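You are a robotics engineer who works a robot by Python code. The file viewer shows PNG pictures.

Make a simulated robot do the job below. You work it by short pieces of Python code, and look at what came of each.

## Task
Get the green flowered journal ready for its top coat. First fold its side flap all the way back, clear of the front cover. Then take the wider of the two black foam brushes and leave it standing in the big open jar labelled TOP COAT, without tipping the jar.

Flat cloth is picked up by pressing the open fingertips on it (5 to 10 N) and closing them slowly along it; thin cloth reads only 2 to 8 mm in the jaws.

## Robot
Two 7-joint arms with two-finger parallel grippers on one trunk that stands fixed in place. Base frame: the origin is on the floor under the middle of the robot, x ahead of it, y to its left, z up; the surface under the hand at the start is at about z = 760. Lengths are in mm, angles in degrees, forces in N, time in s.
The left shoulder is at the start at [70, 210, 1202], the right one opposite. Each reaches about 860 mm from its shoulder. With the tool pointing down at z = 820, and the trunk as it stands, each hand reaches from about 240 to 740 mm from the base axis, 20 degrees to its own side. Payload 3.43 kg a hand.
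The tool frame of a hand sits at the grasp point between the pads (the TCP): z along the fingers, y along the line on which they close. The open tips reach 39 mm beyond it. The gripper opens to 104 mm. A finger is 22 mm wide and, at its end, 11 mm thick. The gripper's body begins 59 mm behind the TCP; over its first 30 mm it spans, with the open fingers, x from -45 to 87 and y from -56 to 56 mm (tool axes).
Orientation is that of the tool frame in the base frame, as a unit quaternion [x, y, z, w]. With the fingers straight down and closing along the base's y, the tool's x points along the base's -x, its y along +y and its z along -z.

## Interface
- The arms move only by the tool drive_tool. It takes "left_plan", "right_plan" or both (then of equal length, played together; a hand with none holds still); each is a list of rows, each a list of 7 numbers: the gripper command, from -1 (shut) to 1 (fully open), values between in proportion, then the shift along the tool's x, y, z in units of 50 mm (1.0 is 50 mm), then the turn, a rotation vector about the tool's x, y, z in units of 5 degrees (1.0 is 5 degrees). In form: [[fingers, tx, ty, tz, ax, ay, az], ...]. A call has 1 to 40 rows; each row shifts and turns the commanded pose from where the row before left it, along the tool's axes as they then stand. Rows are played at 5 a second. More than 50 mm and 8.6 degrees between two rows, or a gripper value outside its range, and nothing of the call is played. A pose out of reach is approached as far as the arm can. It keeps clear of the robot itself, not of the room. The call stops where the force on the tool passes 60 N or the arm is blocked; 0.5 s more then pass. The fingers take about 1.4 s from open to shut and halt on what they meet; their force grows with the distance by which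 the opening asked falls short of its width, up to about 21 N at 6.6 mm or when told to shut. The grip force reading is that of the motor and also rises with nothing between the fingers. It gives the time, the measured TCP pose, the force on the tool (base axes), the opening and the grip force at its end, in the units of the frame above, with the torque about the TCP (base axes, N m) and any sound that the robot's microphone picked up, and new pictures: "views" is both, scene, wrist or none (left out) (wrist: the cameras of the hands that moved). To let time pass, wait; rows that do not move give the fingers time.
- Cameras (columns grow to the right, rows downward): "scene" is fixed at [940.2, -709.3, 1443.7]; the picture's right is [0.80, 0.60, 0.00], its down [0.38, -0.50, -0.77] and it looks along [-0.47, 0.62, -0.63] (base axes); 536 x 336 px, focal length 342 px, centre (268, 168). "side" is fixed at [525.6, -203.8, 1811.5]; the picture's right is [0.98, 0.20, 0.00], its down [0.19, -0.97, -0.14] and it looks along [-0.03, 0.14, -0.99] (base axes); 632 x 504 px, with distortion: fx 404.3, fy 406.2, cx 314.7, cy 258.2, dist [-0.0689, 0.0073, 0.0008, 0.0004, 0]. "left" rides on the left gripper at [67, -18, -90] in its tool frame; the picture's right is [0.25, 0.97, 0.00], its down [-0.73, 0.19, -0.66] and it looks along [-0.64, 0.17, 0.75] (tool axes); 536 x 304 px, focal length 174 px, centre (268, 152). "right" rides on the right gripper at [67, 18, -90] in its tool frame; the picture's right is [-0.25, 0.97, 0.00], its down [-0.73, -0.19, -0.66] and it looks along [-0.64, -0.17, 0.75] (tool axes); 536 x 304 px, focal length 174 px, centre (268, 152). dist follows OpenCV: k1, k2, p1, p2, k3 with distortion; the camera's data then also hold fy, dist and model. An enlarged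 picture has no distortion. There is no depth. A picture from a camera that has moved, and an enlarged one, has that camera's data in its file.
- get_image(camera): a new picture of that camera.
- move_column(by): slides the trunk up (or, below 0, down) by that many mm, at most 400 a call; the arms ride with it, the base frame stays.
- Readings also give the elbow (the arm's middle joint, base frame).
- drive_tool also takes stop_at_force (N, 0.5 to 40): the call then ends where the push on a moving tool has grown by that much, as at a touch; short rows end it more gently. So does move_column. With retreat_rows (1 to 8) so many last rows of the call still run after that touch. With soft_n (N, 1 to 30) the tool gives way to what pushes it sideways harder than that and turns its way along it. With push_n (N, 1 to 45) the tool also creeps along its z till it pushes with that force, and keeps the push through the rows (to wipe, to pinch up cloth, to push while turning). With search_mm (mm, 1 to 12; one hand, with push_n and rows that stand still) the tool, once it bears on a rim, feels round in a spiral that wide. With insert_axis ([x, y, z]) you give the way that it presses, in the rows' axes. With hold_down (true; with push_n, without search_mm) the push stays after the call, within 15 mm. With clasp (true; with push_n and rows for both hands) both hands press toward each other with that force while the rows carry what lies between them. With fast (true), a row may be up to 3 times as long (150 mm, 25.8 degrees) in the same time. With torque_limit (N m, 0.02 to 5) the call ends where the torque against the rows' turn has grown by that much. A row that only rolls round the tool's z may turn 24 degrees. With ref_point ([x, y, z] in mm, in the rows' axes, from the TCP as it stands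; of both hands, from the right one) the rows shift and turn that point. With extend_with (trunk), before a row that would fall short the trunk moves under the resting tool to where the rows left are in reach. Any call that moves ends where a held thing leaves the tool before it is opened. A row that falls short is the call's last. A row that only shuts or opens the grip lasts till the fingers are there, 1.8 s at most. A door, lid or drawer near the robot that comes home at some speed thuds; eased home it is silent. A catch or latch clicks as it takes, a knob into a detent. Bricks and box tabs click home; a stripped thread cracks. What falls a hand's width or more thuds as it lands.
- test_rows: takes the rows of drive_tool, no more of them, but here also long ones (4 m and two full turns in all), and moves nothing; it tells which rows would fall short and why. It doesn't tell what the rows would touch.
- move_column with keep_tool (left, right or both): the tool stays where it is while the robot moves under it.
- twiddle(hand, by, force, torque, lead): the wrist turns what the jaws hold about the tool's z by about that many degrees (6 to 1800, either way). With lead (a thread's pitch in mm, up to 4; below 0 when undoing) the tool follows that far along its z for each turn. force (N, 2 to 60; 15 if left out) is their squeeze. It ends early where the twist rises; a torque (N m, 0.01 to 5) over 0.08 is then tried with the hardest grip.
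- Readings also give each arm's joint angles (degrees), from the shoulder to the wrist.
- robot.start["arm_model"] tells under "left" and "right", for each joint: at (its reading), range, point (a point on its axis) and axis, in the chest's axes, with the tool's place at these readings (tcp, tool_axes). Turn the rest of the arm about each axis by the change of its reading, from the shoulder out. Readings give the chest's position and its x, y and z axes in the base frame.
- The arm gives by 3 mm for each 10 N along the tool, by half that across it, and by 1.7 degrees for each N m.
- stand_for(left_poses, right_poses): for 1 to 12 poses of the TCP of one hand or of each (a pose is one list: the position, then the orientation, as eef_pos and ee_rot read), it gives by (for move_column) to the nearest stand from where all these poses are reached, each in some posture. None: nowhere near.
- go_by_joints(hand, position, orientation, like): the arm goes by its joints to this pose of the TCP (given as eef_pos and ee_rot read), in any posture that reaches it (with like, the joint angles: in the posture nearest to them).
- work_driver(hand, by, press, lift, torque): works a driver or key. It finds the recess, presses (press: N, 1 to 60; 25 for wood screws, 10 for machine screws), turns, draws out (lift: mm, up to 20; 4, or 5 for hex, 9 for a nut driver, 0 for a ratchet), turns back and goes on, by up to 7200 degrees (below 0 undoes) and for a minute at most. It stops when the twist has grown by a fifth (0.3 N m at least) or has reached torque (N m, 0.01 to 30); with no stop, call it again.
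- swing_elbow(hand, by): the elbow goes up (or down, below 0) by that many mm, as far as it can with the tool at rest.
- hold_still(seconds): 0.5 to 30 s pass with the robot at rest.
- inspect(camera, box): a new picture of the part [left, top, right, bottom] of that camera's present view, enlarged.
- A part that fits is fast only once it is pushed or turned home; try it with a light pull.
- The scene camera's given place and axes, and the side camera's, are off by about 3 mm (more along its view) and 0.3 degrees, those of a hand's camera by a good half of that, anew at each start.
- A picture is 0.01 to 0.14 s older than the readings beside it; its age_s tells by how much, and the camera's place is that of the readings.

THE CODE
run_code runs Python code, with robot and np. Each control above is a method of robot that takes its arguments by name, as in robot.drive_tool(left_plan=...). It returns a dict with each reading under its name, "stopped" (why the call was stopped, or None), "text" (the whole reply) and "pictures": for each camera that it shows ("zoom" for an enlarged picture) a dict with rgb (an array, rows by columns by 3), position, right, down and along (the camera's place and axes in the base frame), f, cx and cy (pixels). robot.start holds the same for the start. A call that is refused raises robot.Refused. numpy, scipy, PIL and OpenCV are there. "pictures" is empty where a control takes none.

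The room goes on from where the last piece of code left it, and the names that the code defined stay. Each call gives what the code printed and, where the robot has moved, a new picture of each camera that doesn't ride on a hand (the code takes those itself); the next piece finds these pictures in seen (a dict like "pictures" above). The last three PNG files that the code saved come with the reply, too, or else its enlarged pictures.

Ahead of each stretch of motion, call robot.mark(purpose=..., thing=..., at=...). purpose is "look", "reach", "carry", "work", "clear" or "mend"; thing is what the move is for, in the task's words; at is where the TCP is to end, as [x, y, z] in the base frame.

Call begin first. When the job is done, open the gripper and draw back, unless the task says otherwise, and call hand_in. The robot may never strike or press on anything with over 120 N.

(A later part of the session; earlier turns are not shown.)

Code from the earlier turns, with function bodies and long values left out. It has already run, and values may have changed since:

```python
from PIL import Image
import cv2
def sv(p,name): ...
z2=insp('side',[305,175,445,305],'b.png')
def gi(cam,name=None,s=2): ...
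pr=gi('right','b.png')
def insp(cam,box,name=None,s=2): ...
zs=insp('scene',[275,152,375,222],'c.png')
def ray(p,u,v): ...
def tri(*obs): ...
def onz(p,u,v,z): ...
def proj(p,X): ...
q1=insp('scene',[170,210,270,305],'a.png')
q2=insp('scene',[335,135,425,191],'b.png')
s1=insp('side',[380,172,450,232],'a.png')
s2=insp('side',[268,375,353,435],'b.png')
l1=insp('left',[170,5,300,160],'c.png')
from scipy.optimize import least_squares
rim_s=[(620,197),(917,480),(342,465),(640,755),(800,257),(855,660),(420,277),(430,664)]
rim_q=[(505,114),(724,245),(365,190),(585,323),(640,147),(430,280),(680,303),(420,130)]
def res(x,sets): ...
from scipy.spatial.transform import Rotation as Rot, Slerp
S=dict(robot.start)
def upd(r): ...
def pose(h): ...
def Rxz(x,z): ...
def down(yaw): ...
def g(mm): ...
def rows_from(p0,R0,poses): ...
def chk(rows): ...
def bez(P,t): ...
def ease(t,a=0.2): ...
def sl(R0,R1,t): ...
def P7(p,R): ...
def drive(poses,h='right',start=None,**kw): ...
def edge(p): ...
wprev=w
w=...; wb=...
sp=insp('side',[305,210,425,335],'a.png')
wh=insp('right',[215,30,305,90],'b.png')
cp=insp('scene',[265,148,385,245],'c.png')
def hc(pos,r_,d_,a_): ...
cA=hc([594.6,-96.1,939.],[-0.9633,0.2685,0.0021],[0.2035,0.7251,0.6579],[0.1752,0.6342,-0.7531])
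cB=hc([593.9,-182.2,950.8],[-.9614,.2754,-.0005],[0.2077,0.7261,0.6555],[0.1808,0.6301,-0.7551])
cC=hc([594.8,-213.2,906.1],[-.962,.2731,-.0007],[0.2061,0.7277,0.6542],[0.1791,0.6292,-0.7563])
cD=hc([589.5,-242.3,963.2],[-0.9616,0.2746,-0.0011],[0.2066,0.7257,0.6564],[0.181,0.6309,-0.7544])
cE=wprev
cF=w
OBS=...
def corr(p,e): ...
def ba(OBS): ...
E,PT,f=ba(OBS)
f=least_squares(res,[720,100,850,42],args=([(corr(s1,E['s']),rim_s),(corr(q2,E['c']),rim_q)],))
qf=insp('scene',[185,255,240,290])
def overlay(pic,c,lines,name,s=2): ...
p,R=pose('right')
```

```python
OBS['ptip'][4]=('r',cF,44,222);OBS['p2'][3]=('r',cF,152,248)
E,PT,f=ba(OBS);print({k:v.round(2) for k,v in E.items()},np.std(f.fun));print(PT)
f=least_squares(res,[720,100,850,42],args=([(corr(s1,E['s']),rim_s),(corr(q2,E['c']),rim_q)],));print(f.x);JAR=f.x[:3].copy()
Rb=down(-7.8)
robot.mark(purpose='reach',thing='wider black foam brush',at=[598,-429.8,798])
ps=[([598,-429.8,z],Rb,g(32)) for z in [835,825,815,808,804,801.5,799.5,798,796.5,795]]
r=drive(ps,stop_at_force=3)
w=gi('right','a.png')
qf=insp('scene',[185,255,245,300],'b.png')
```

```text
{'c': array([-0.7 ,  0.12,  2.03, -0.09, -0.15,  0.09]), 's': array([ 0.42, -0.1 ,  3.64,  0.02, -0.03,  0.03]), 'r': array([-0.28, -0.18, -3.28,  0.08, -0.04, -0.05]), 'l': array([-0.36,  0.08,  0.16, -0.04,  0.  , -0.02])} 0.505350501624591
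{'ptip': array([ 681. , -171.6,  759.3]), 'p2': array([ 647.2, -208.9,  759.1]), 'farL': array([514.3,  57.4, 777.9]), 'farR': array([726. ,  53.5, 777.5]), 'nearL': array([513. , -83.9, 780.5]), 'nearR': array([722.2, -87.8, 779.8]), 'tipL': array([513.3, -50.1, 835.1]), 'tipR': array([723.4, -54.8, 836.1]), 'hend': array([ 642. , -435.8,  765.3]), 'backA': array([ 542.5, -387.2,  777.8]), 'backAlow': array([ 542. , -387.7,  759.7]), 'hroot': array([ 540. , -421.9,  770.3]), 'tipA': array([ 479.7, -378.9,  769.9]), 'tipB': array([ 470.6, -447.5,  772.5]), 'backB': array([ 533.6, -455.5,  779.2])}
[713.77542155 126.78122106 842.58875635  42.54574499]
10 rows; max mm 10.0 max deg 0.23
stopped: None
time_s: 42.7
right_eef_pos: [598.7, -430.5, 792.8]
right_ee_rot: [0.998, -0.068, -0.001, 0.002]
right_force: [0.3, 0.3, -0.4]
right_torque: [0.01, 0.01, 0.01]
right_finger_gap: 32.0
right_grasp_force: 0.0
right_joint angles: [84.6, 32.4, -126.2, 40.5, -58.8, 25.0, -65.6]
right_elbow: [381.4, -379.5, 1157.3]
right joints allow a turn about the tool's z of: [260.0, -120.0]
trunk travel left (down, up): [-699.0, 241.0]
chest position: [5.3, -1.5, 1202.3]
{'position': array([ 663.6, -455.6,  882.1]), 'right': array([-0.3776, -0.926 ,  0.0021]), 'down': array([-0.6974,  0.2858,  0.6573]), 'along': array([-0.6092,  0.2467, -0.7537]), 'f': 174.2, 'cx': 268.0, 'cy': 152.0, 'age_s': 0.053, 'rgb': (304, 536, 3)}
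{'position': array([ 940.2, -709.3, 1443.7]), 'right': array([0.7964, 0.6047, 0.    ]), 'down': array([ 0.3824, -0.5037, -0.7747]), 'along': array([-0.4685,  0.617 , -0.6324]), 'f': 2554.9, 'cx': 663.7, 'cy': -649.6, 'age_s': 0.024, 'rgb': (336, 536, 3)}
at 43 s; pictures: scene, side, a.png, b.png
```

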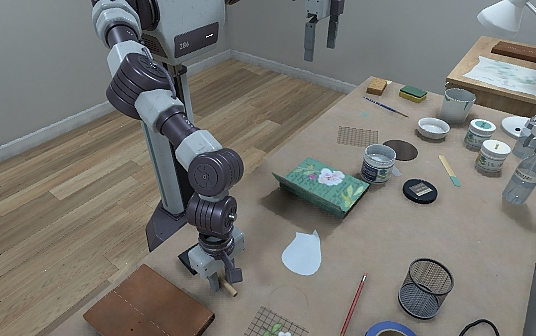

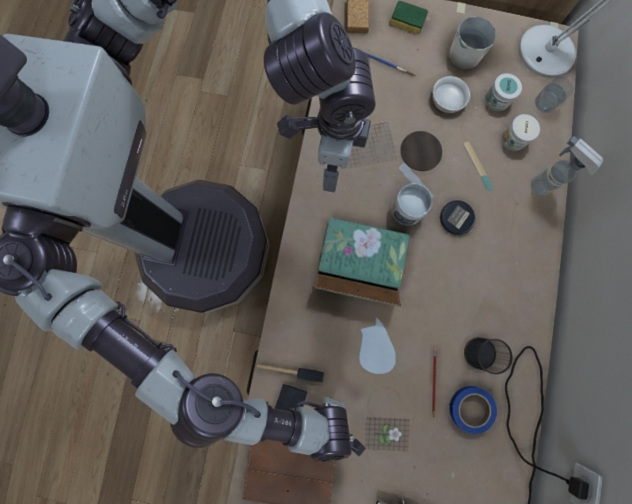

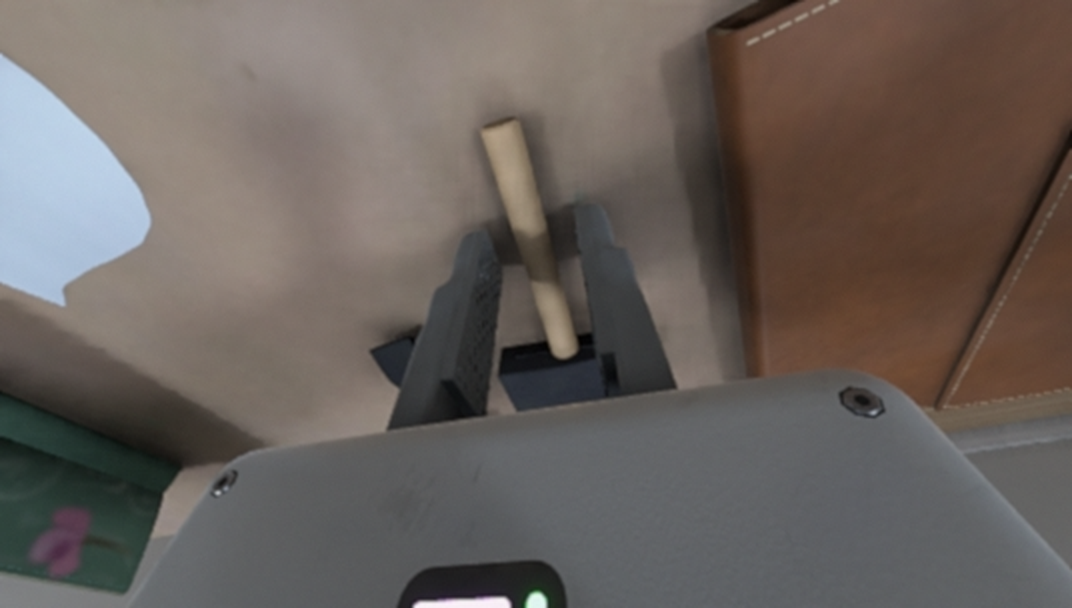

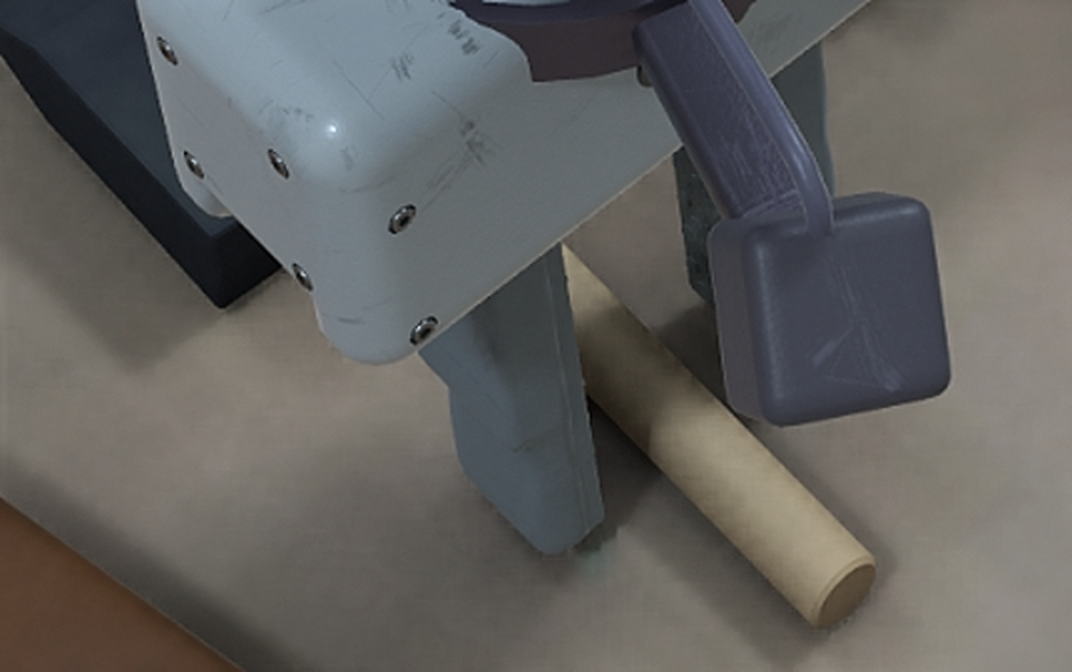

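```python
p,R=pose('right')
robot.mark(purpose='reach',thing='wider black foam brush',at=[598.7,-430.5,789.5])
r=drive([(p-[0,0,d],R,g(32)) for d in [1.2,2.3,3.3]],stop_at_force=3)
if r['stopped'] is None:
    p,R=pose('right')
    r=drive([(p,R,-1),(p,R,-1)])
w=insp('right',[190,40,350,215],'a.png')
qf=insp('scene',[185,255,245,300],'b.png')
```

```text
3 rows; max mm 1.2 max deg 0.0
stopped: None
time_s: 43.6
right_eef_pos: [600.6, -430.2, 788.9]
right_ee_rot: [0.998, -0.067, -0.001, 0.001]
right_force: [-0.2, 0.1, 0.2]
right_torque: [-0.03, 0.0, -0.02]
right_finger_gap: 32.0
right_grasp_force: 0.1
right_joint angles: [84.0, 31.6, -126.7, 38.9, -58.4, 26.0, -65.8]
right_elbow: [380.6, -374.9, 1150.9]
right joints allow a turn about the tool's z of: [260.0, -120.0]
trunk travel left (down, up): [-699.0, 241.0]
chest position: [5.3, -1.5, 1202.3]
2 rows; max mm 0.0 max deg 0.0
stopped: None
time_s: 44.8
right_eef_pos: [599.4, -430.1, 790.4]
right_ee_rot: [0.998, -0.066, -0.002, 0.0]
right_force: [-0.3, 0.7, -1.2]
right_mean force: [0.1, -0.07, -0.19]
right_torque: [0.03, 0.01, 0.01]
right_finger_gap: 12.3
right_grasp_force: 21.3
right_joint angles: [84.1, 31.8, -126.5, 39.3, -58.5, 25.7, -65.8]
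right_elbow: [382.9, -375.5, 1154.8]
right joints allow a turn about the tool's z of: [260.0, -120.0]
trunk travel left (down, up): [-699.0, 241.0]
chest position: [5.2, -1.5, 1202.3]
{'position': array([ 662.4, -454.8,  878.3]), 'right': array([-0.377 , -0.9262,  0.002 ]), 'down': array([-0.6967,  0.285 ,  0.6583]), 'along': array([-0.6103,  0.2467, -0.7528]), 'f': 302.5, 'cx': 264.5, 'cy': 194.6, 'age_s': 0.034, 'rgb': (304, 536, 3)}
{'position': array([ 940.2, -709.3, 1443.7]), 'right': array([0.7964, 0.6047, 0.    ]), 'down': array([ 0.3824, -0.5037, -0.7747]), 'along': array([-0.4685,  0.617 , -0.6324]), 'f': 2554.9, 'cx': 663.7, 'cy': -649.6, 'age_s': 0.039, 'rgb': (336, 536, 3)}
at 45 s; pictures: scene, side, a.png, b.png
```

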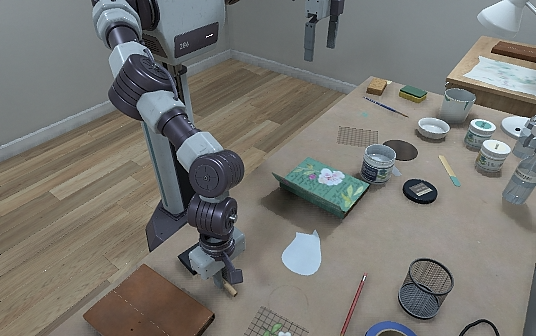

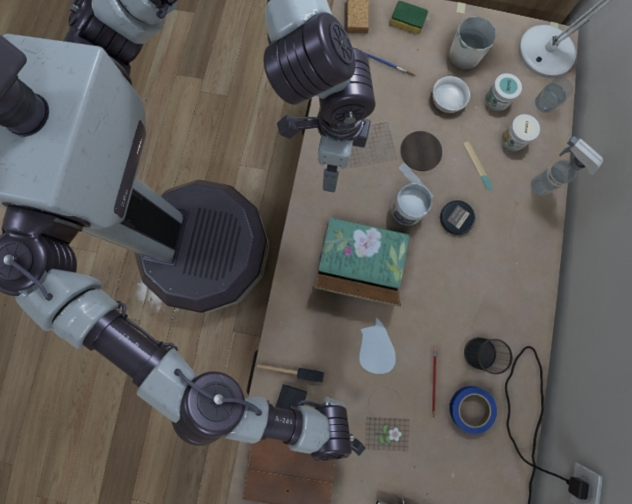

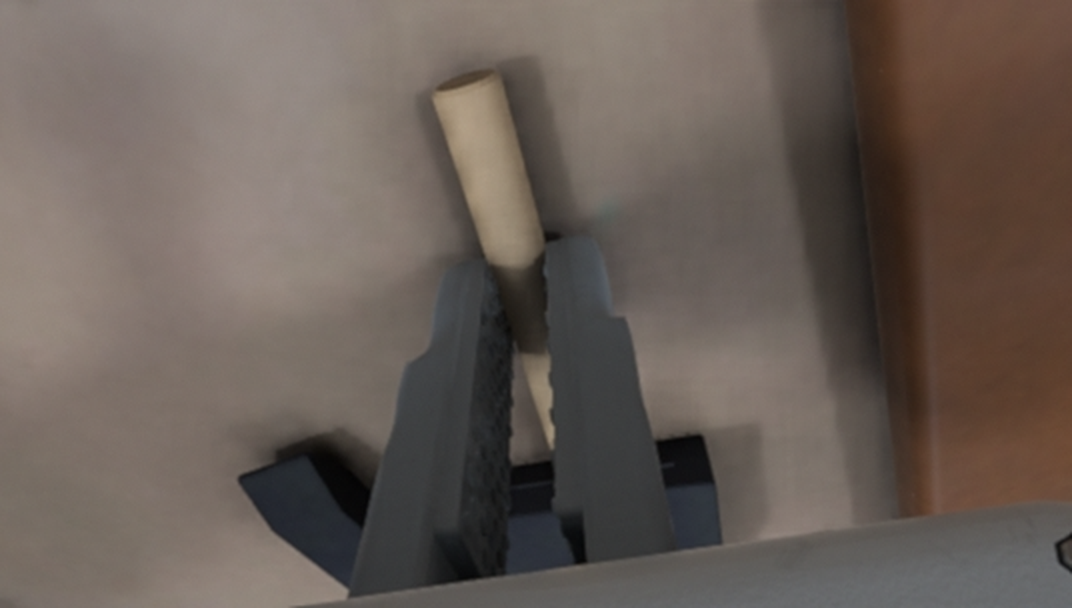

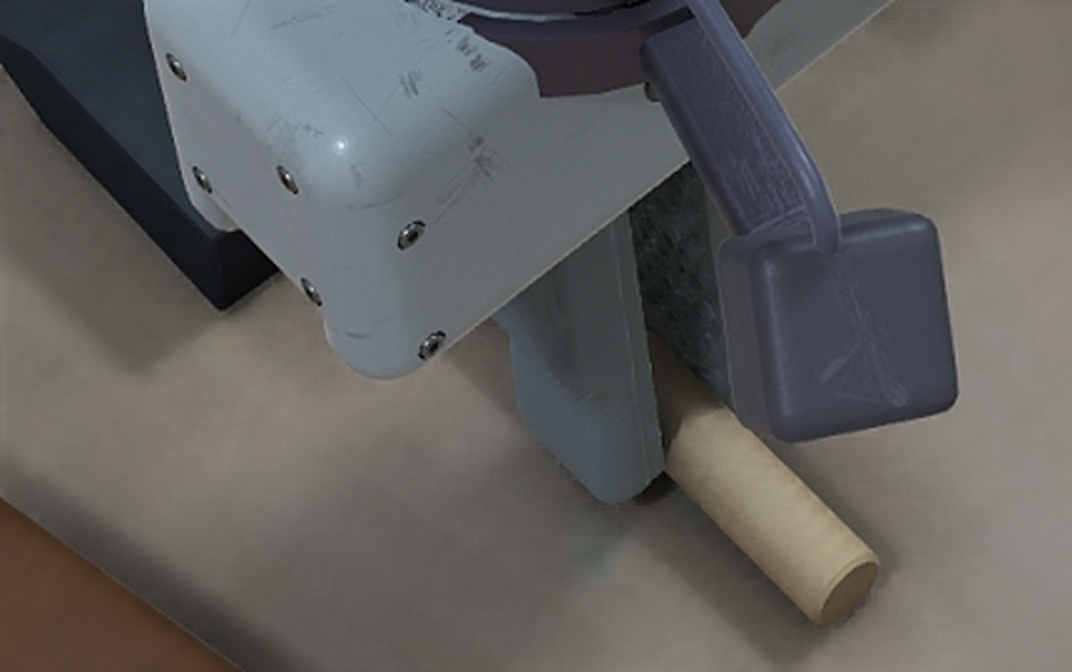

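```python
wgrip=w
p,R=pose('right')
T=lambda X:R.inv().apply(np.array(X)-p)
tipm=(PT['tipA']+PT['tipB'])/2
B={k:T(PT[k]) for k in ['tipA','tipB','backA','backB','backAlow','hend','hroot']};B['tip']=T(tipm)
print({k:v.round(1) for k,v in B.items()})
ax=B['hend']-B['hroot'];ax/=np.linalg.norm(ax);print(ax)
Rbr=Rxz(ax,np.array([0,0,1.])-ax*ax[2])  # brush frame in tool
psi=35
Ri=Rxz([0,0,1],[np.cos(np.radians(psi)),np.sin(np.radians(psi)),0])*Rbr.inv()
tipc=B['hroot']+ax*((B['tip']-B['hroot'])@ax);print(tipc)
above=np.array([JAR[0],JAR[1],JAR[2]+18])-Ri.apply(tipc);print(above,np.degrees((R.inv()*Ri).magnitude()))
N=26
carry=[]
for i in range(1,N+1):
    t=i/N
    q=bez([p,p+[-15,0,170],[570,-260,1020],[above[0]-25,above[1]-70,1015],above],ease(t,0.22))
    Q=sl(R,Ri,ease((i-3)/20,0.2))
    carry.append((q,Q,-1))
    print(i,q.round(0),(q+Q.apply(B['tipA'])).round(0),(q+Q.apply(B['tipB'])).round(0),(q+Q.apply([0,0,-200])).round(0))
rows=rows_from(p,R,carry);chk(rows)
print(robot.test_rows(right_plan=rows_from(p,R,carry+[(above-[0,0,100],Ri,-1)]))['text'])
```

```text
{'tipA': array([-125.3,  -35. ,   21. ]), 'tipB': array([-125.3,   34.2,   18.4]), 'backA': array([-62. , -35. ,  12.8]), 'backB': array([-61.8,  33.8,  11.5]), 'backAlow': array([-62.4, -34.5,  30.9]), 'hend': array([43.1,  0. , 24.9]), 'hroot': array([-59.9,  -0.3,  20.3]), 'tip': array([-125.3,   -0.4,   19.7])}
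[0.99900251 0.00335175 0.04452817]
[-125.21407163   -0.53081684   17.42701299]
[695.01044362 113.50668892 984.90371395] 100.0818401597335
1 [ 599. -430.  793.] [ 479. -379.  773.] [ 470. -447.  775.] [ 600. -430.  993.]
2 [ 598. -430.  802.] [ 479. -379.  781.] [ 470. -447.  784.] [ 599. -430. 1002.]
3 [ 597. -429.  816.] [ 477. -377.  795.] [ 468. -446.  798.] [ 598. -429. 1016.]
4 [ 595. -425.  834.] [ 476. -375.  812.] [ 467. -443.  815.] [ 594. -426. 1034.]
5 [ 594. -418.  856.] [ 474. -369.  830.] [ 466. -438.  832.] [ 584. -421. 1056.]
6 [ 592. -406.  880.] [ 473. -359.  848.] [ 467. -428.  848.] [ 570. -412. 1079.]
7 [ 591. -389.  903.] [ 474. -345.  861.] [ 470. -414.  859.] [ 552. -400. 1099.]
8 [ 591. -368.  923.] [ 477. -327.  871.] [ 476. -396.  867.] [ 533. -386. 1114.]
9 [ 592. -343.  941.] [ 482. -305.  878.] [ 484. -374.  872.] [ 516. -368. 1124.]
10 [ 594. -315.  956.] [ 490. -279.  883.] [ 495. -347.  876.] [ 501. -347. 1130.]
11 [ 597. -284.  968.] [ 500. -249.  887.] [ 508. -317.  878.] [ 489. -323. 1132.]
12 [ 602. -250.  979.] [ 512. -216.  889.] [ 523. -284.  880.] [ 480. -297. 1130.]
13 [ 608. -214.  987.] [ 527. -181.  889.] [ 541. -248.  880.] [ 473. -270. 1124.]
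14 [ 615. -177.  994.] [ 543. -144.  889.] [ 560. -210.  880.] [ 470. -240. 1115.]
15 [ 623. -138.  999.] [ 560. -106.  888.] [ 582. -171.  879.] [ 469. -210. 1103.]
16 [ 632. -100. 1002.] [580. -67. 886.] [ 604. -131.  877.] [ 471. -180. 1088.]
17 [ 642.  -62. 1003.] [600. -27. 883.] [627. -91. 876.] [ 476. -149. 1071.]
18 [ 652.  -25. 1003.] [621.  11. 880.] [651. -51. 875.] [ 483. -120. 1052.]
19 [ 662.   10. 1002.] [642.  48. 877.] [674. -13. 873.] [ 492.  -92. 1032.]
20 [671.  42. 999.] [661.  82. 874.] [696.  22. 872.] [ 503.  -66. 1012.]
21 [680.  69. 996.] [676. 111. 871.] [713.  52. 870.] [514. -43. 997.]
22 [686.  88. 992.] [687. 131. 868.] [724.  73. 868.] [522. -26. 986.]
23 [690. 101. 989.] [692. 144. 865.] [730.  86. 865.] [527. -14. 980.]
24 [693. 108. 987.] [695. 152. 863.] [733.  94. 863.] [529.  -6. 978.]
25 [695. 112. 985.] [696. 156. 861.] [734.  98. 861.] [531.  -2. 977.]
26 [695. 114. 985.] [697. 157. 861.] [735.  99. 861.] [531.  -1. 976.]
26 rows; max mm 39.6 max deg 6.26
every row is in reach
at 45 s; pictures: scene, side
```

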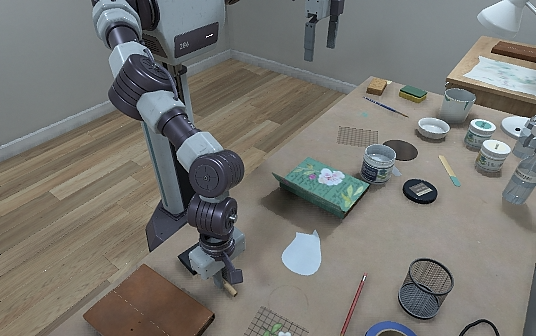

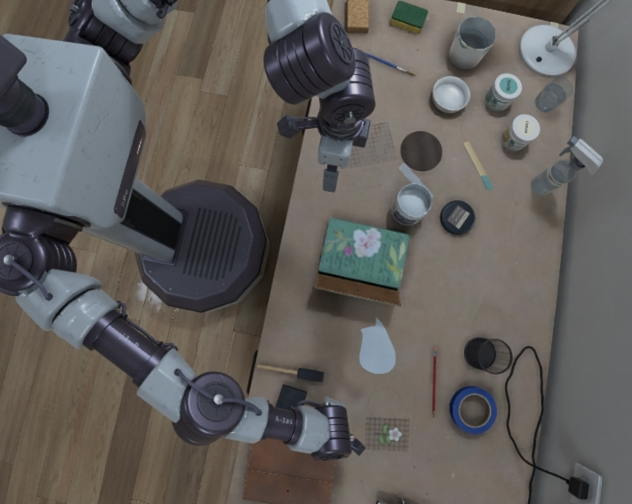

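```python
robot.mark(purpose='carry',thing='wider black foam brush',at=[float(x) for x in above])
r=drive(carry)
def brush_lines():
    p,R=pose('right');W=lambda k:p+R.apply(B[k])
    return [([W('tipA'),W('tipB'),W('backB'),W('backA')],(255,0,0)),([W('hroot'),W('hend')],(255,0,0))]
def ring(rad=40.5,z=None): return [([[JAR[0]+rad*np.cos(a),JAR[1]+rad*np.sin(a),JAR[2] if z is None else z] for a in np.linspace(0,2*np.pi,60)],(0,255,0))]
jw=insp('right',[200,50,360,215]);overlay(jw,'r',brush_lines()+ring(),'a.png')
jc=insp('scene',[335,85,435,185]);overlay(jc,'c',brush_lines()+ring(),'b.png')
js=insp('side',[380,160,460,230]);overlay(js,'s',brush_lines()+ring(),'c.png')
```

```text
26 rows; max mm 39.6 max deg 6.26
stopped: None
time_s: 50.8
right_eef_pos: [694.9, 112.9, 984.2]
right_ee_rot: [0.661, 0.208, 0.688, -0.215]
right_force: [-0.1, -0.6, 0.2]
right_torque: [0.01, -0.03, -0.04]
right_finger_gap: 12.1
right_grasp_force: 20.9
right_joint angles: [69.2, 10.0, -108.2, 74.0, 36.9, -27.6, -107.3]
right_elbow: [398.8, -244.8, 1068.5]
right joints allow a turn about the tool's z of: [260.0, -90.0]
trunk travel left (down, up): [-699.0, 241.0]
chest position: [6.5, 0.5, 1203.2]
{'position': array([ 628.5,   46.2, 1047.9]), 'right': array([ 0.5608, -0.7896, -0.249 ]), 'down': array([-0.6224, -0.2037, -0.7557]), 'along': array([ 0.5461,  0.5788, -0.6057]), 'f': 320.9, 'cx': 245.9, 'cy': 187.9, 'age_s': 0.042, 'rgb': (304, 536, 3)}
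{'position': array([ 940.2, -709.3, 1443.7]), 'right': array([0.7964, 0.6047, 0.    ]), 'down': array([ 0.3824, -0.5037, -0.7747]), 'along': array([-0.4685,  0.617 , -0.6324]), 'f': 1149.7, 'cx': -125.1, 'cy': 278.9, 'age_s': 0.046, 'rgb': (336, 536, 3)}
{'position': array([ 525.6, -203.8, 1811.5]), 'right': array([0.9807, 0.1953, 0.    ]), 'down': array([ 0.1932, -0.9704, -0.1448]), 'along': array([-0.0283,  0.1421, -0.9895]), 'f': 2872.6, 'cx': -439.3, 'cy': 704.4, 'age_s': 0.037, 'rgb': (504, 632, 3)}
at 51 s; pictures: scene, side, a.png, b.png, c.png
```

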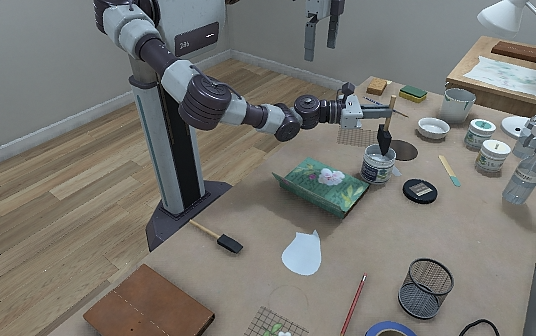

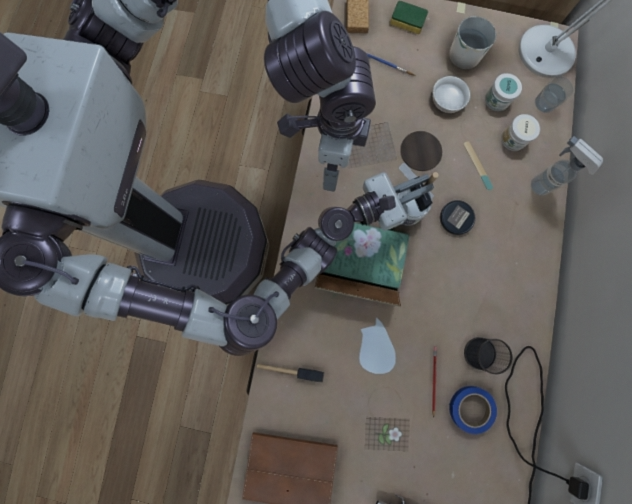

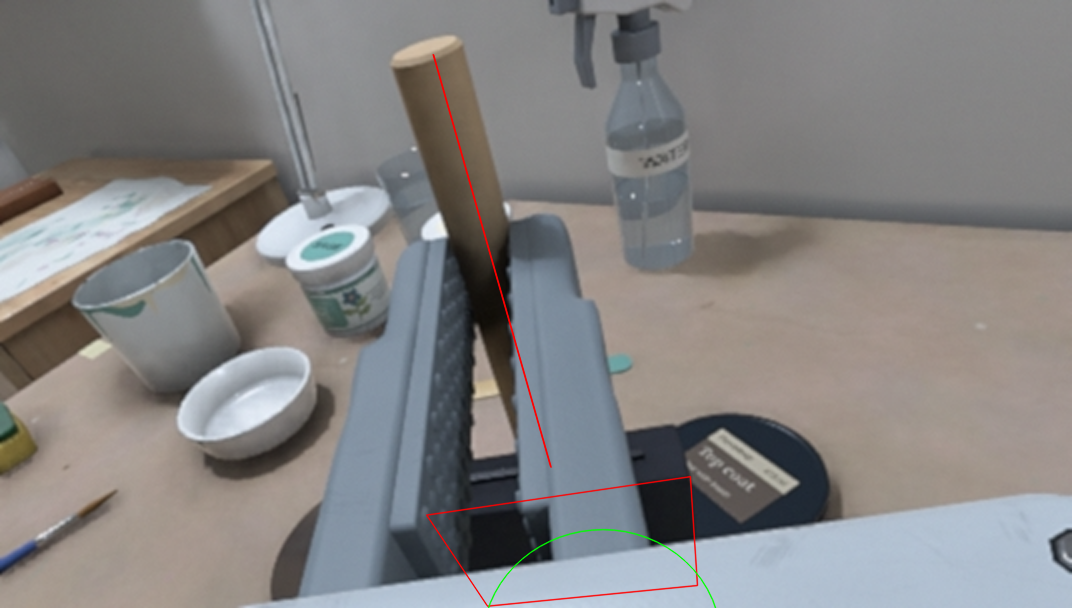

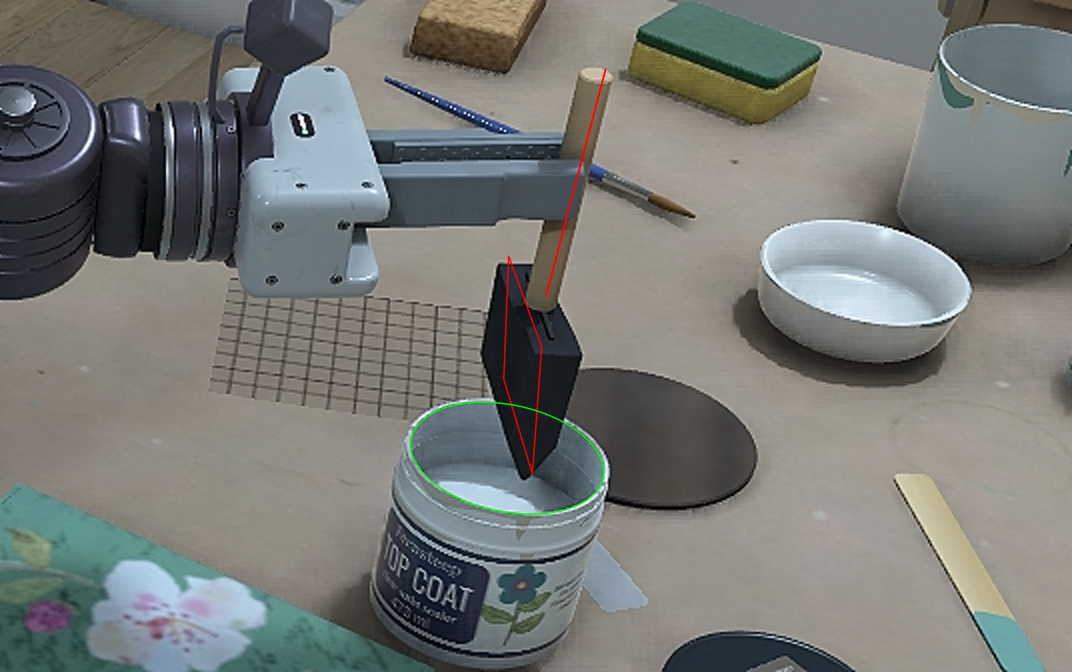

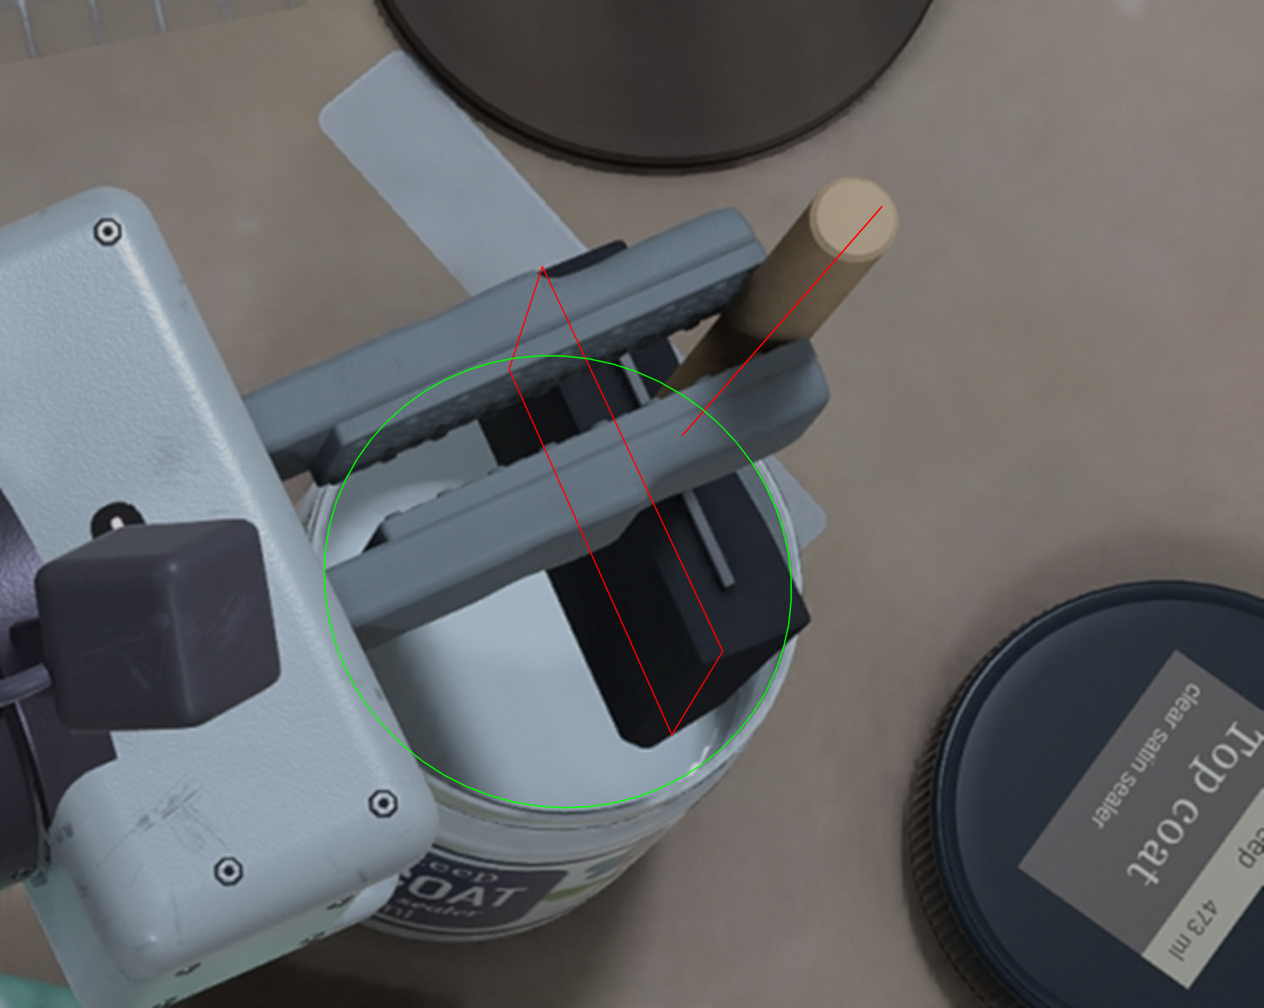

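```python
C=corr(jc,E['c']);D=corr(js,E['s'])
m={k:tri((C,a[0]/2,a[1]/2),(D,b[0]/2,b[1]/2)) for k,(a,b) in dict(tipB=((527,478),(643,746)),backB=((533,352),(697,664)),lowB=((582,353),(808,622)),hend=((595,75),(853,217)),backA=((499,264),(520,280))).items()}
print(m);print('lowA',onz(D,624/2,240/2,m['lowB'][0][2]),JAR)
AM=robot.start['arm_model']['right']
def fk(q):
    Rr=Rot.identity();t=np.zeros(3);pts=[];axs=[]
    for i in range(7):
        P=np.array(AM['point'][i]);a=np.array(AM['axis'][i])
        pts.append(Rr.apply(P)+t);axs.append(Rr.apply(a))
        Rj=Rot.from_rotvec(a*np.radians(q[i]-AM['at'][i]));t=t+Rr.apply(P-Rj.apply(P));Rr=Rr*Rj
    pts.append(Rr.apply(AM['tcp'])+t)
    Cx=np.array(S['chest axes']).T;c=np.array(S['chest position'])
    return np.array([Cx@x+c for x in pts]),np.array([Cx@x for x in axs]),Rot.from_matrix(Cx)*Rr*Rot.from_matrix(np.array(AM['tool_axes']).T)
P_,A_,R_=fk(S['right_joint angles']);print(P_.round(0),A_.round(2))
a1=insp('side',[230,180,420,340],'a.png')
a2=insp('scene',[200,70,380,200],'b.png')
```

```text
{'tipB': (array([731.2,  96.8, 856.6]), [1.4, 1.4]), 'backB': (array([723. ,  91.3, 920. ]), [0.4, 0.4]), 'lowB': (array([739.2, 101.3, 920.7]), [0.5, 0.5]), 'hend': (array([ 711. ,  125.3, 1024.9]), [0.0, 0.0]), 'backA': (array([685. , 149. , 918.4]), [0.2, 0.2])}
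lowA [700.1 158.  920.7] [713.77542155 126.78122106 842.58875635]
[[ 7.200e+01 -1.370e+02  1.204e+03]
 [ 7.200e+01 -2.080e+02  1.204e+03]
 [ 1.700e+02 -2.270e+02  1.166e+03]
 [ 4.000e+02 -2.420e+02  1.069e+03]
 [ 4.920e+02 -6.500e+01  9.640e+02]
 [ 5.280e+02  1.000e+00  9.780e+02]
 [ 5.730e+02  3.200e+01  9.800e+02]
 [ 6.910e+02  1.150e+02  9.860e+02]] [[ 0.   -1.    0.  ]
 [-0.36 -0.   -0.93]
 [ 0.92 -0.17 -0.35]
 [ 0.39  0.31  0.87]
 [ 0.87 -0.43 -0.24]
 [ 0.13 -0.26  0.96]
 [ 0.82  0.57  0.04]]
{'position': array([ 525.6, -203.8, 1811.5]), 'right': array([0.9807, 0.1953, 0.    ]), 'down': array([ 0.1932, -0.9704, -0.1448]), 'along': array([-0.0283,  0.1421, -0.9895]), 'f': 1271.1, 'cx': 283.2, 'cy': 246.6, 'age_s': 0.037, 'rgb': (504, 632, 3)}
{'position': array([ 940.2, -709.3, 1443.7]), 'right': array([0.7964, 0.6047, 0.    ]), 'down': array([ 0.3824, -0.5037, -0.7747]), 'along': array([-0.4685,  0.617 , -0.6324]), 'f': 884.4, 'cx': 211.1, 'cy': 253.3, 'age_s': 0.046, 'rgb': (336, 536, 3)}
at 51 s; pictures: a.png, b.png
```

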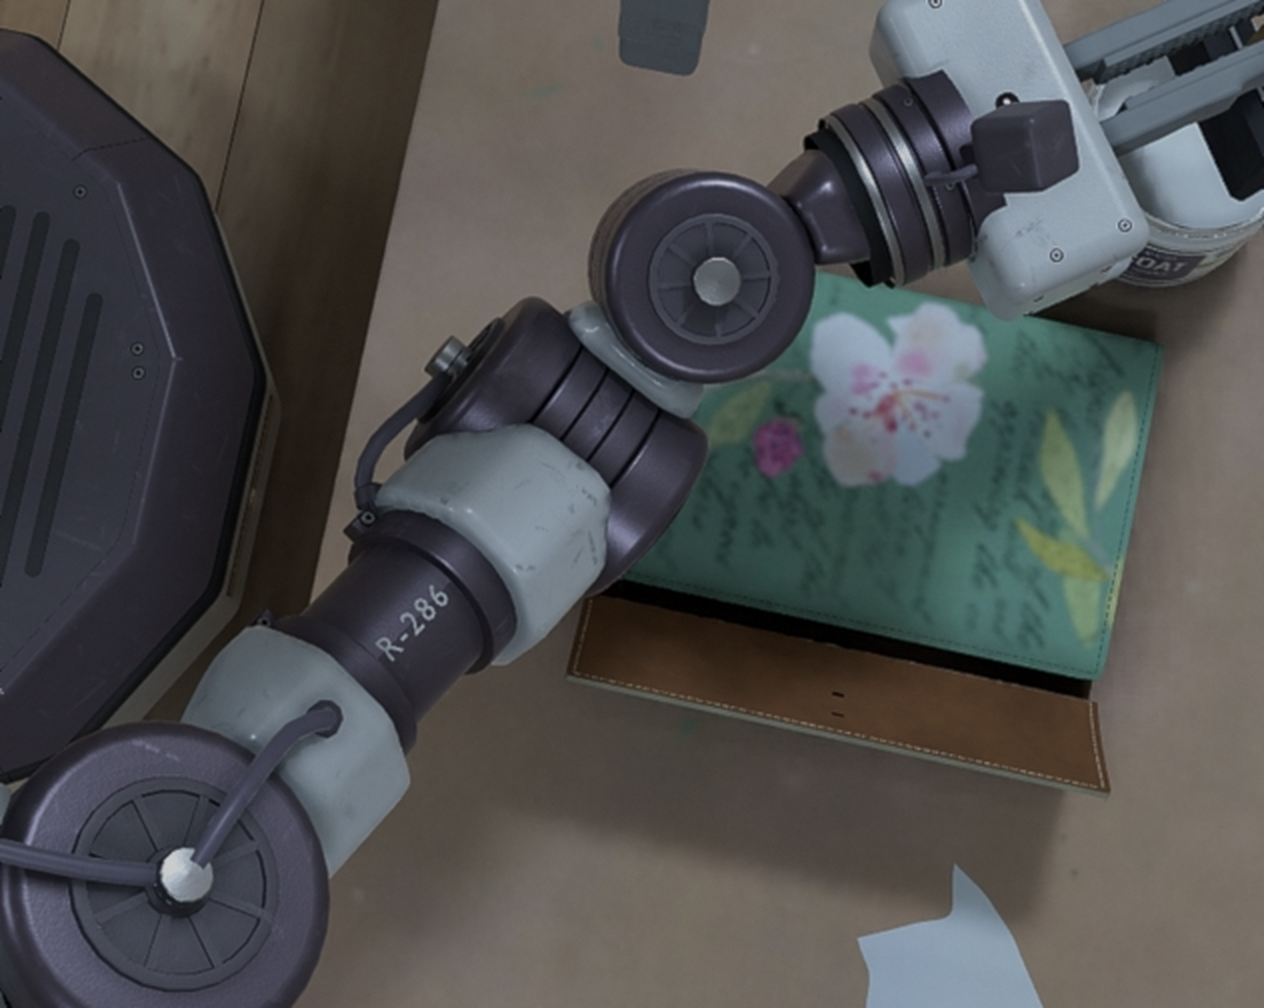

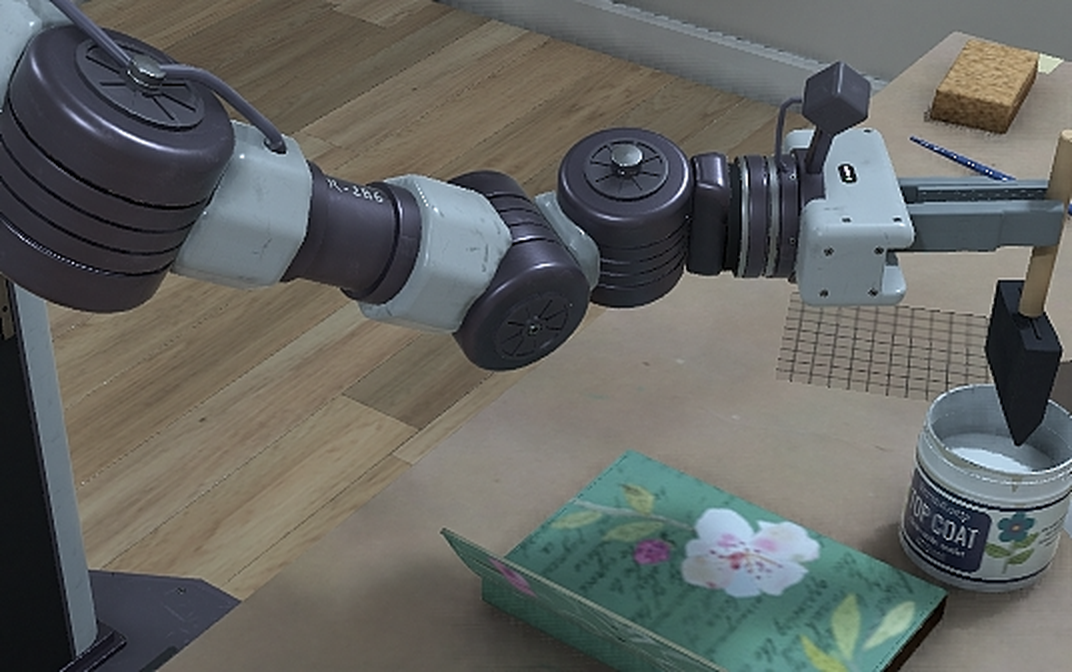

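```python
p,R=pose('right')
tipw=np.array([711.9,124.9,856.6]);tipt=R.inv().apply(tipw-p);print(tipt)
zsq=[853,847,840,832,824,816,808,800,792,785,779,774,770.5,768,766.3,764.8,763.4,762,760.6,759.2]
ins=[]
for i,z in enumerate(zsq):
    pr_=min(1,(856.6-z)/(856.6-768))
    yaw=-11*ease(pr_,0.2);lean=7*pr_**2
    Q=Rot.from_euler('z',yaw,degrees=True)*R*Rot.from_euler('y',-lean,degrees=True)
    xy=tipw[:2]+(JAR[:2]-tipw[:2])*min(1,(i+1)/2)
    ins.append((np.r_[xy,z]-Q.apply(tipt),Q,-1))
print(ins[-1][0],ins[-1][1].apply([0,0,1]))
t=robot.test_rows(right_plan=rows_from(p,R,ins))['text'];print(t)
if t.startswith('every'):
    robot.mark(purpose='carry',thing='wider black foam brush into the TOP COAT jar',at=[float(x) for x in ins[-4][0]])
    r=drive(ins,stop_at_force=3)
    p,R=pose('right');print('tip',p+R.apply(tipt))
    jw=insp('right',[200,50,360,215],'a.png')
    jc=insp('scene',[265,105,425,225],'b.png')
    js=insp('side',[380,165,455,235],'c.png')
```

```text
[-128.32012635   -0.39793069   15.76536788]
[709.16485832 124.59049267 888.38476464] [ 0.91177389  0.40228512 -0.08267445]
every row is in reach
20 rows; max mm 8.0 max deg 1.51
stopped: None
time_s: 56.1
right_eef_pos: [711.5, 124.9, 889.3]
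right_ee_rot: [0.717, 0.154, 0.665, -0.139]
right_force: [-0.3, -0.5, 0.5]
right_torque: [0.02, -0.03, 0.03]
right_finger_gap: 12.1
right_grasp_force: 21.0
right_joint angles: [59.7, -0.7, -106.2, 54.4, 35.2, -31.1, -106.5]
right_elbow: [370.5, -175.6, 1015.6]
right joints allow a turn about the tool's z of: [180.0, -110.0]
trunk travel left (down, up): [-699.0, 241.0]
chest position: [6.2, 0.8, 1203.2]
tip [717.04358985 127.02114627 760.15074778]
{'position': array([640.2,  74.7, 962.5]), 'right': array([ 0.3758, -0.8931, -0.247 ]), 'down': array([-0.7247, -0.1172, -0.6789]), 'along': array([ 0.5775,  0.4342, -0.6914]), 'f': 320.9, 'cx': 245.9, 'cy': 187.9, 'age_s': 0.026, 'rgb': (304, 536, 3)}
{'position': array([ 940.2, -709.3, 1443.7]), 'right': array([0.7964, 0.6047, 0.    ]), 'down': array([ 0.3824, -0.5037, -0.7747]), 'along': array([-0.4685,  0.617 , -0.6324]), 'f': 958.1, 'cx': 52.4, 'cy': 176.4, 'age_s': 0.031, 'rgb': (336, 536, 3)}
{'position': array([ 525.6, -203.8, 1811.5]), 'right': array([0.9807, 0.1953, 0.    ]), 'down': array([ 0.1932, -0.9704, -0.1448]), 'along': array([-0.0283,  0.1421, -0.9895]), 'f': 2879.8, 'cx': -422.6, 'cy': 669.0, 'age_s': 0.021, 'rgb': (504, 632, 3)}
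at 56 s; pictures: scene, side, a.png, b.png, c.png
```

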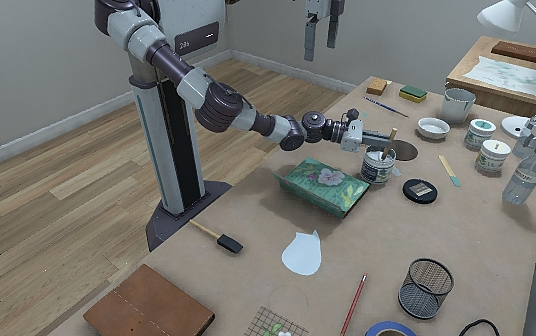

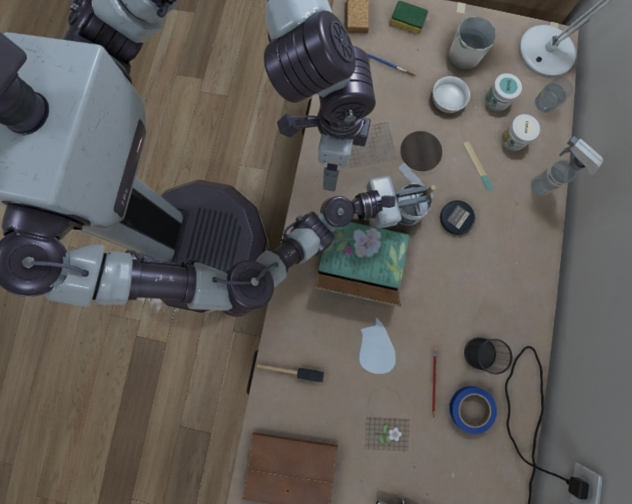

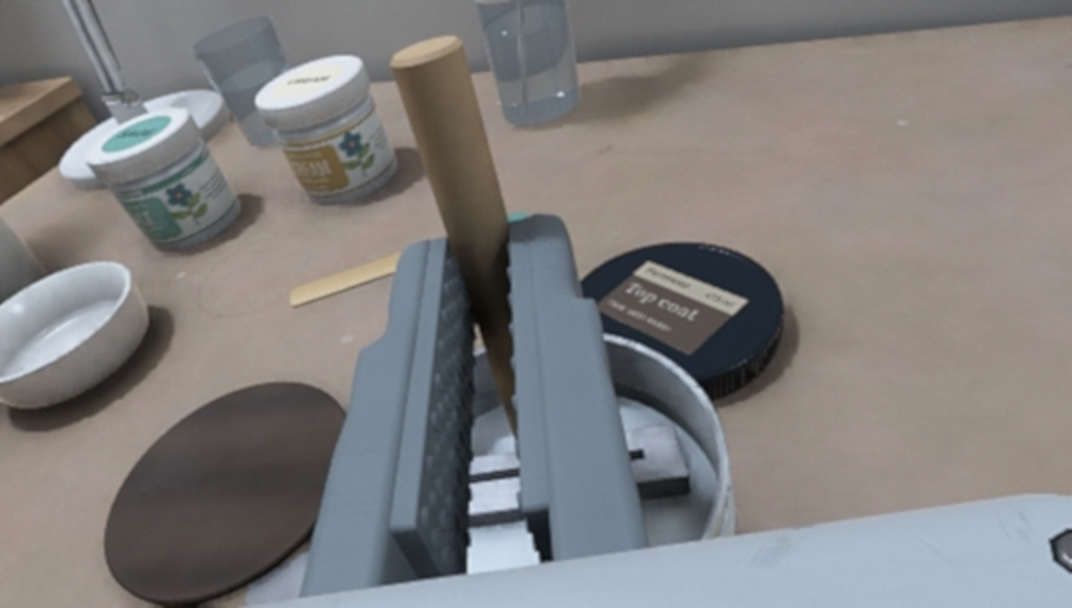

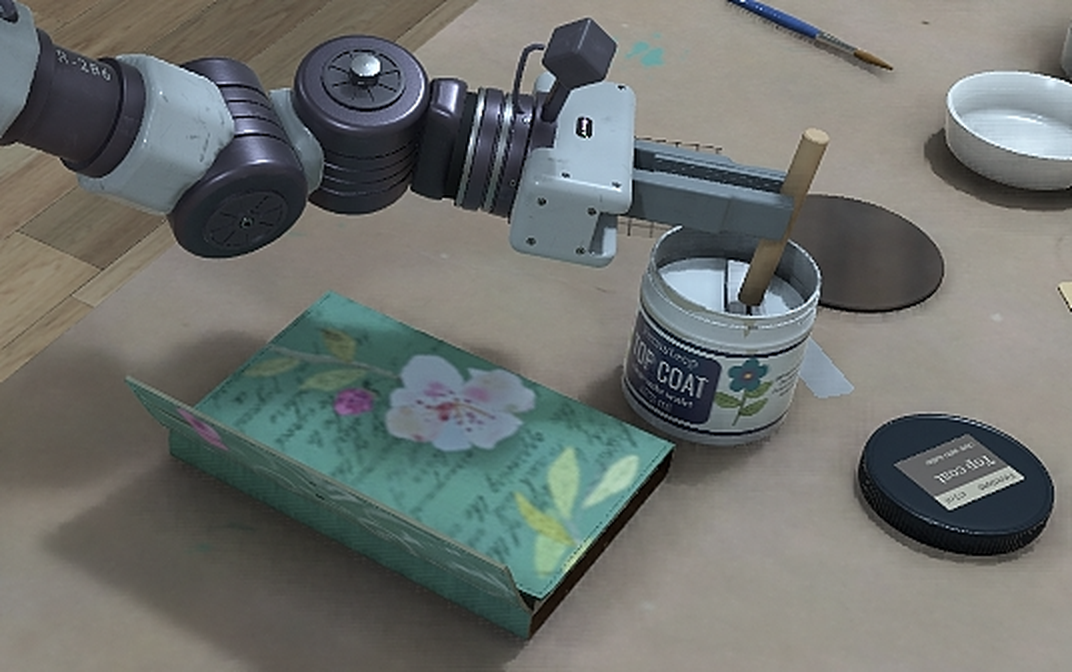

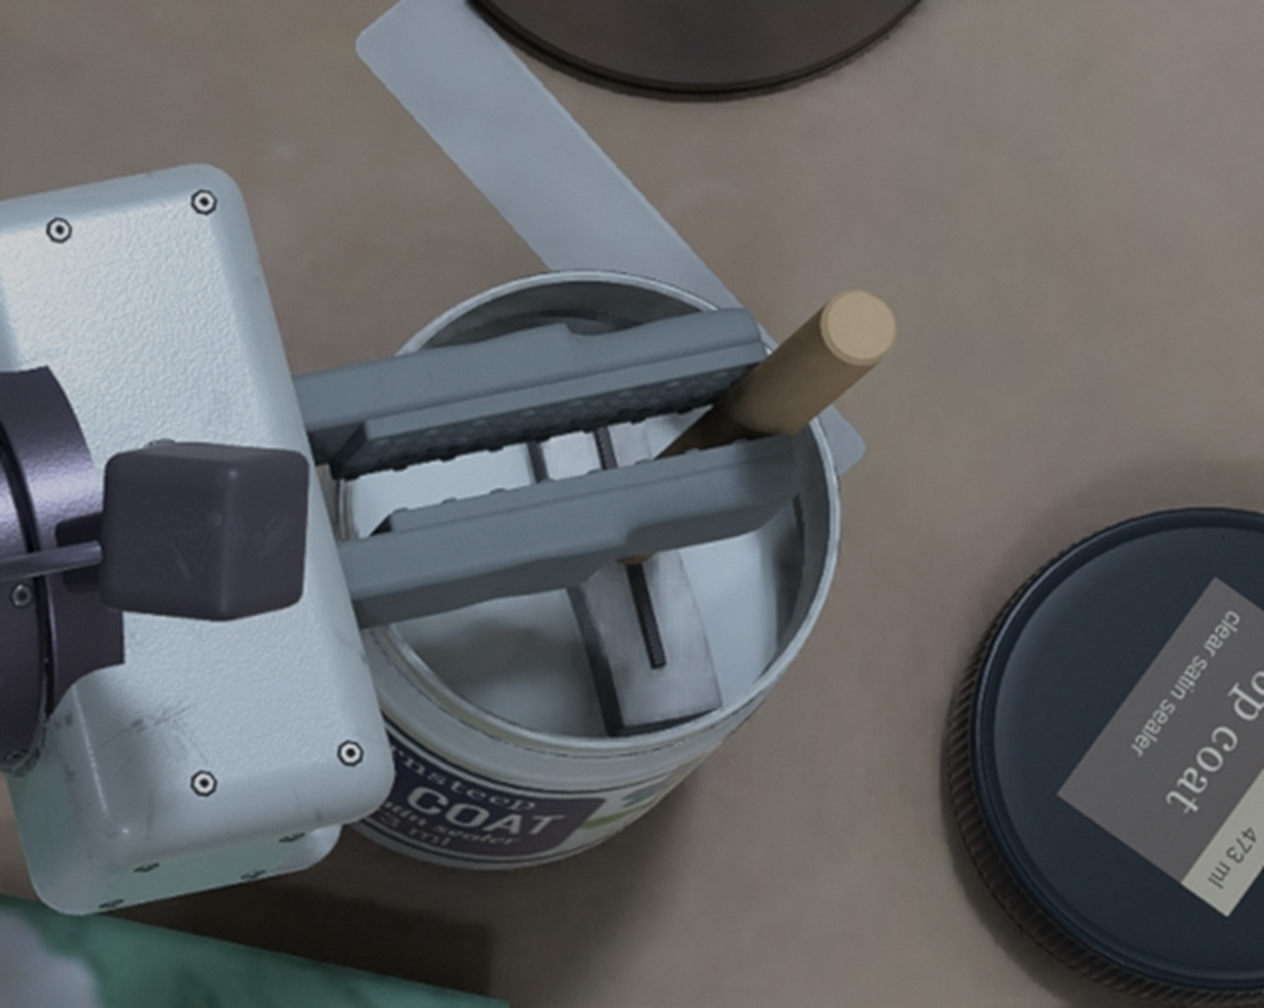

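```python
C=corr(jc,E['c']);D=corr(js,E['s'])
h=tri((C,815/2,136/2),(D,858/2,327/2));print(h,'tip z',h[0][2]-168.4*np.cos(np.radians(7)))
```

```text
(array([733.4, 135. , 927.4]), [0.1, 0.1]) tip z 760.2552280636014
at 56 s; pictures: none, as the robot has not moved
```

```python
p,R=pose('right')
zt=R.apply([0,0,1]);zh=np.r_[zt[:2],0];zh/=np.linalg.norm(zh)
end=p-zh*95+np.array([0,-45,85])
robot.mark(purpose='clear',thing='wider black foam brush',at=[float(x) for x in end])
r=drive([(p,R,g(x)) for x in [16,24,40]])
jw=insp('right',[180,40,380,215],'a.png')
jc=insp('scene',[335,110,435,190],'b.png')
js=insp('side',[380,165,455,235],'c.png')
```

```text
3 rows; max mm 0.0 max deg 0.0
stopped: None
time_s: 57.6
right_eef_pos: [711.5, 124.7, 888.0]
right_ee_rot: [0.719, 0.154, 0.664, -0.138]
right_force: [-0.3, -0.8, -0.1]
right_mean force: [-0.08, 0.13, 0.03]
right_torque: [0.02, 0.01, 0.01]
right_finger_gap: 39.9
right_grasp_force: 0.1
right_joint angles: [59.7, -0.6, -106.1, 54.6, 34.9, -31.3, -106.5]
right_elbow: [371.1, -178.1, 1016.2]
right joints allow a turn about the tool's z of: [180.0, -110.0]
trunk travel left (down, up): [-699.0, 241.0]
chest position: [6.4, 0.8, 1203.2]
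{'position': array([641.1,  74.9, 962.8]), 'right': array([ 0.3736, -0.8945, -0.2455]), 'down': array([-0.7279, -0.1188, -0.6752]), 'along': array([ 0.5749,  0.431 , -0.6955]), 'f': 302.5, 'cx': 247.2, 'cy': 194.6, 'age_s': 0.025, 'rgb': (304, 536, 3)}
{'position': array([ 940.2, -709.3, 1443.7]), 'right': array([0.7964, 0.6047, 0.    ]), 'down': array([ 0.3824, -0.5037, -0.7747]), 'along': array([-0.4685,  0.617 , -0.6324]), 'f': 1437.1, 'cx': -223.4, 'cy': 243.6, 'age_s': 0.03, 'rgb': (336, 536, 3)}
{'position': array([ 525.6, -203.8, 1811.5]), 'right': array([0.9807, 0.1953, 0.    ]), 'down': array([ 0.1932, -0.9704, -0.1448]), 'along': array([-0.0283,  0.1421, -0.9895]), 'f': 2879.8, 'cx': -422.6, 'cy': 669.0, 'age_s': 0.053, 'rgb': (504, 632, 3)}
at 58 s; pictures: scene, side, a.png, b.png, c.png
```

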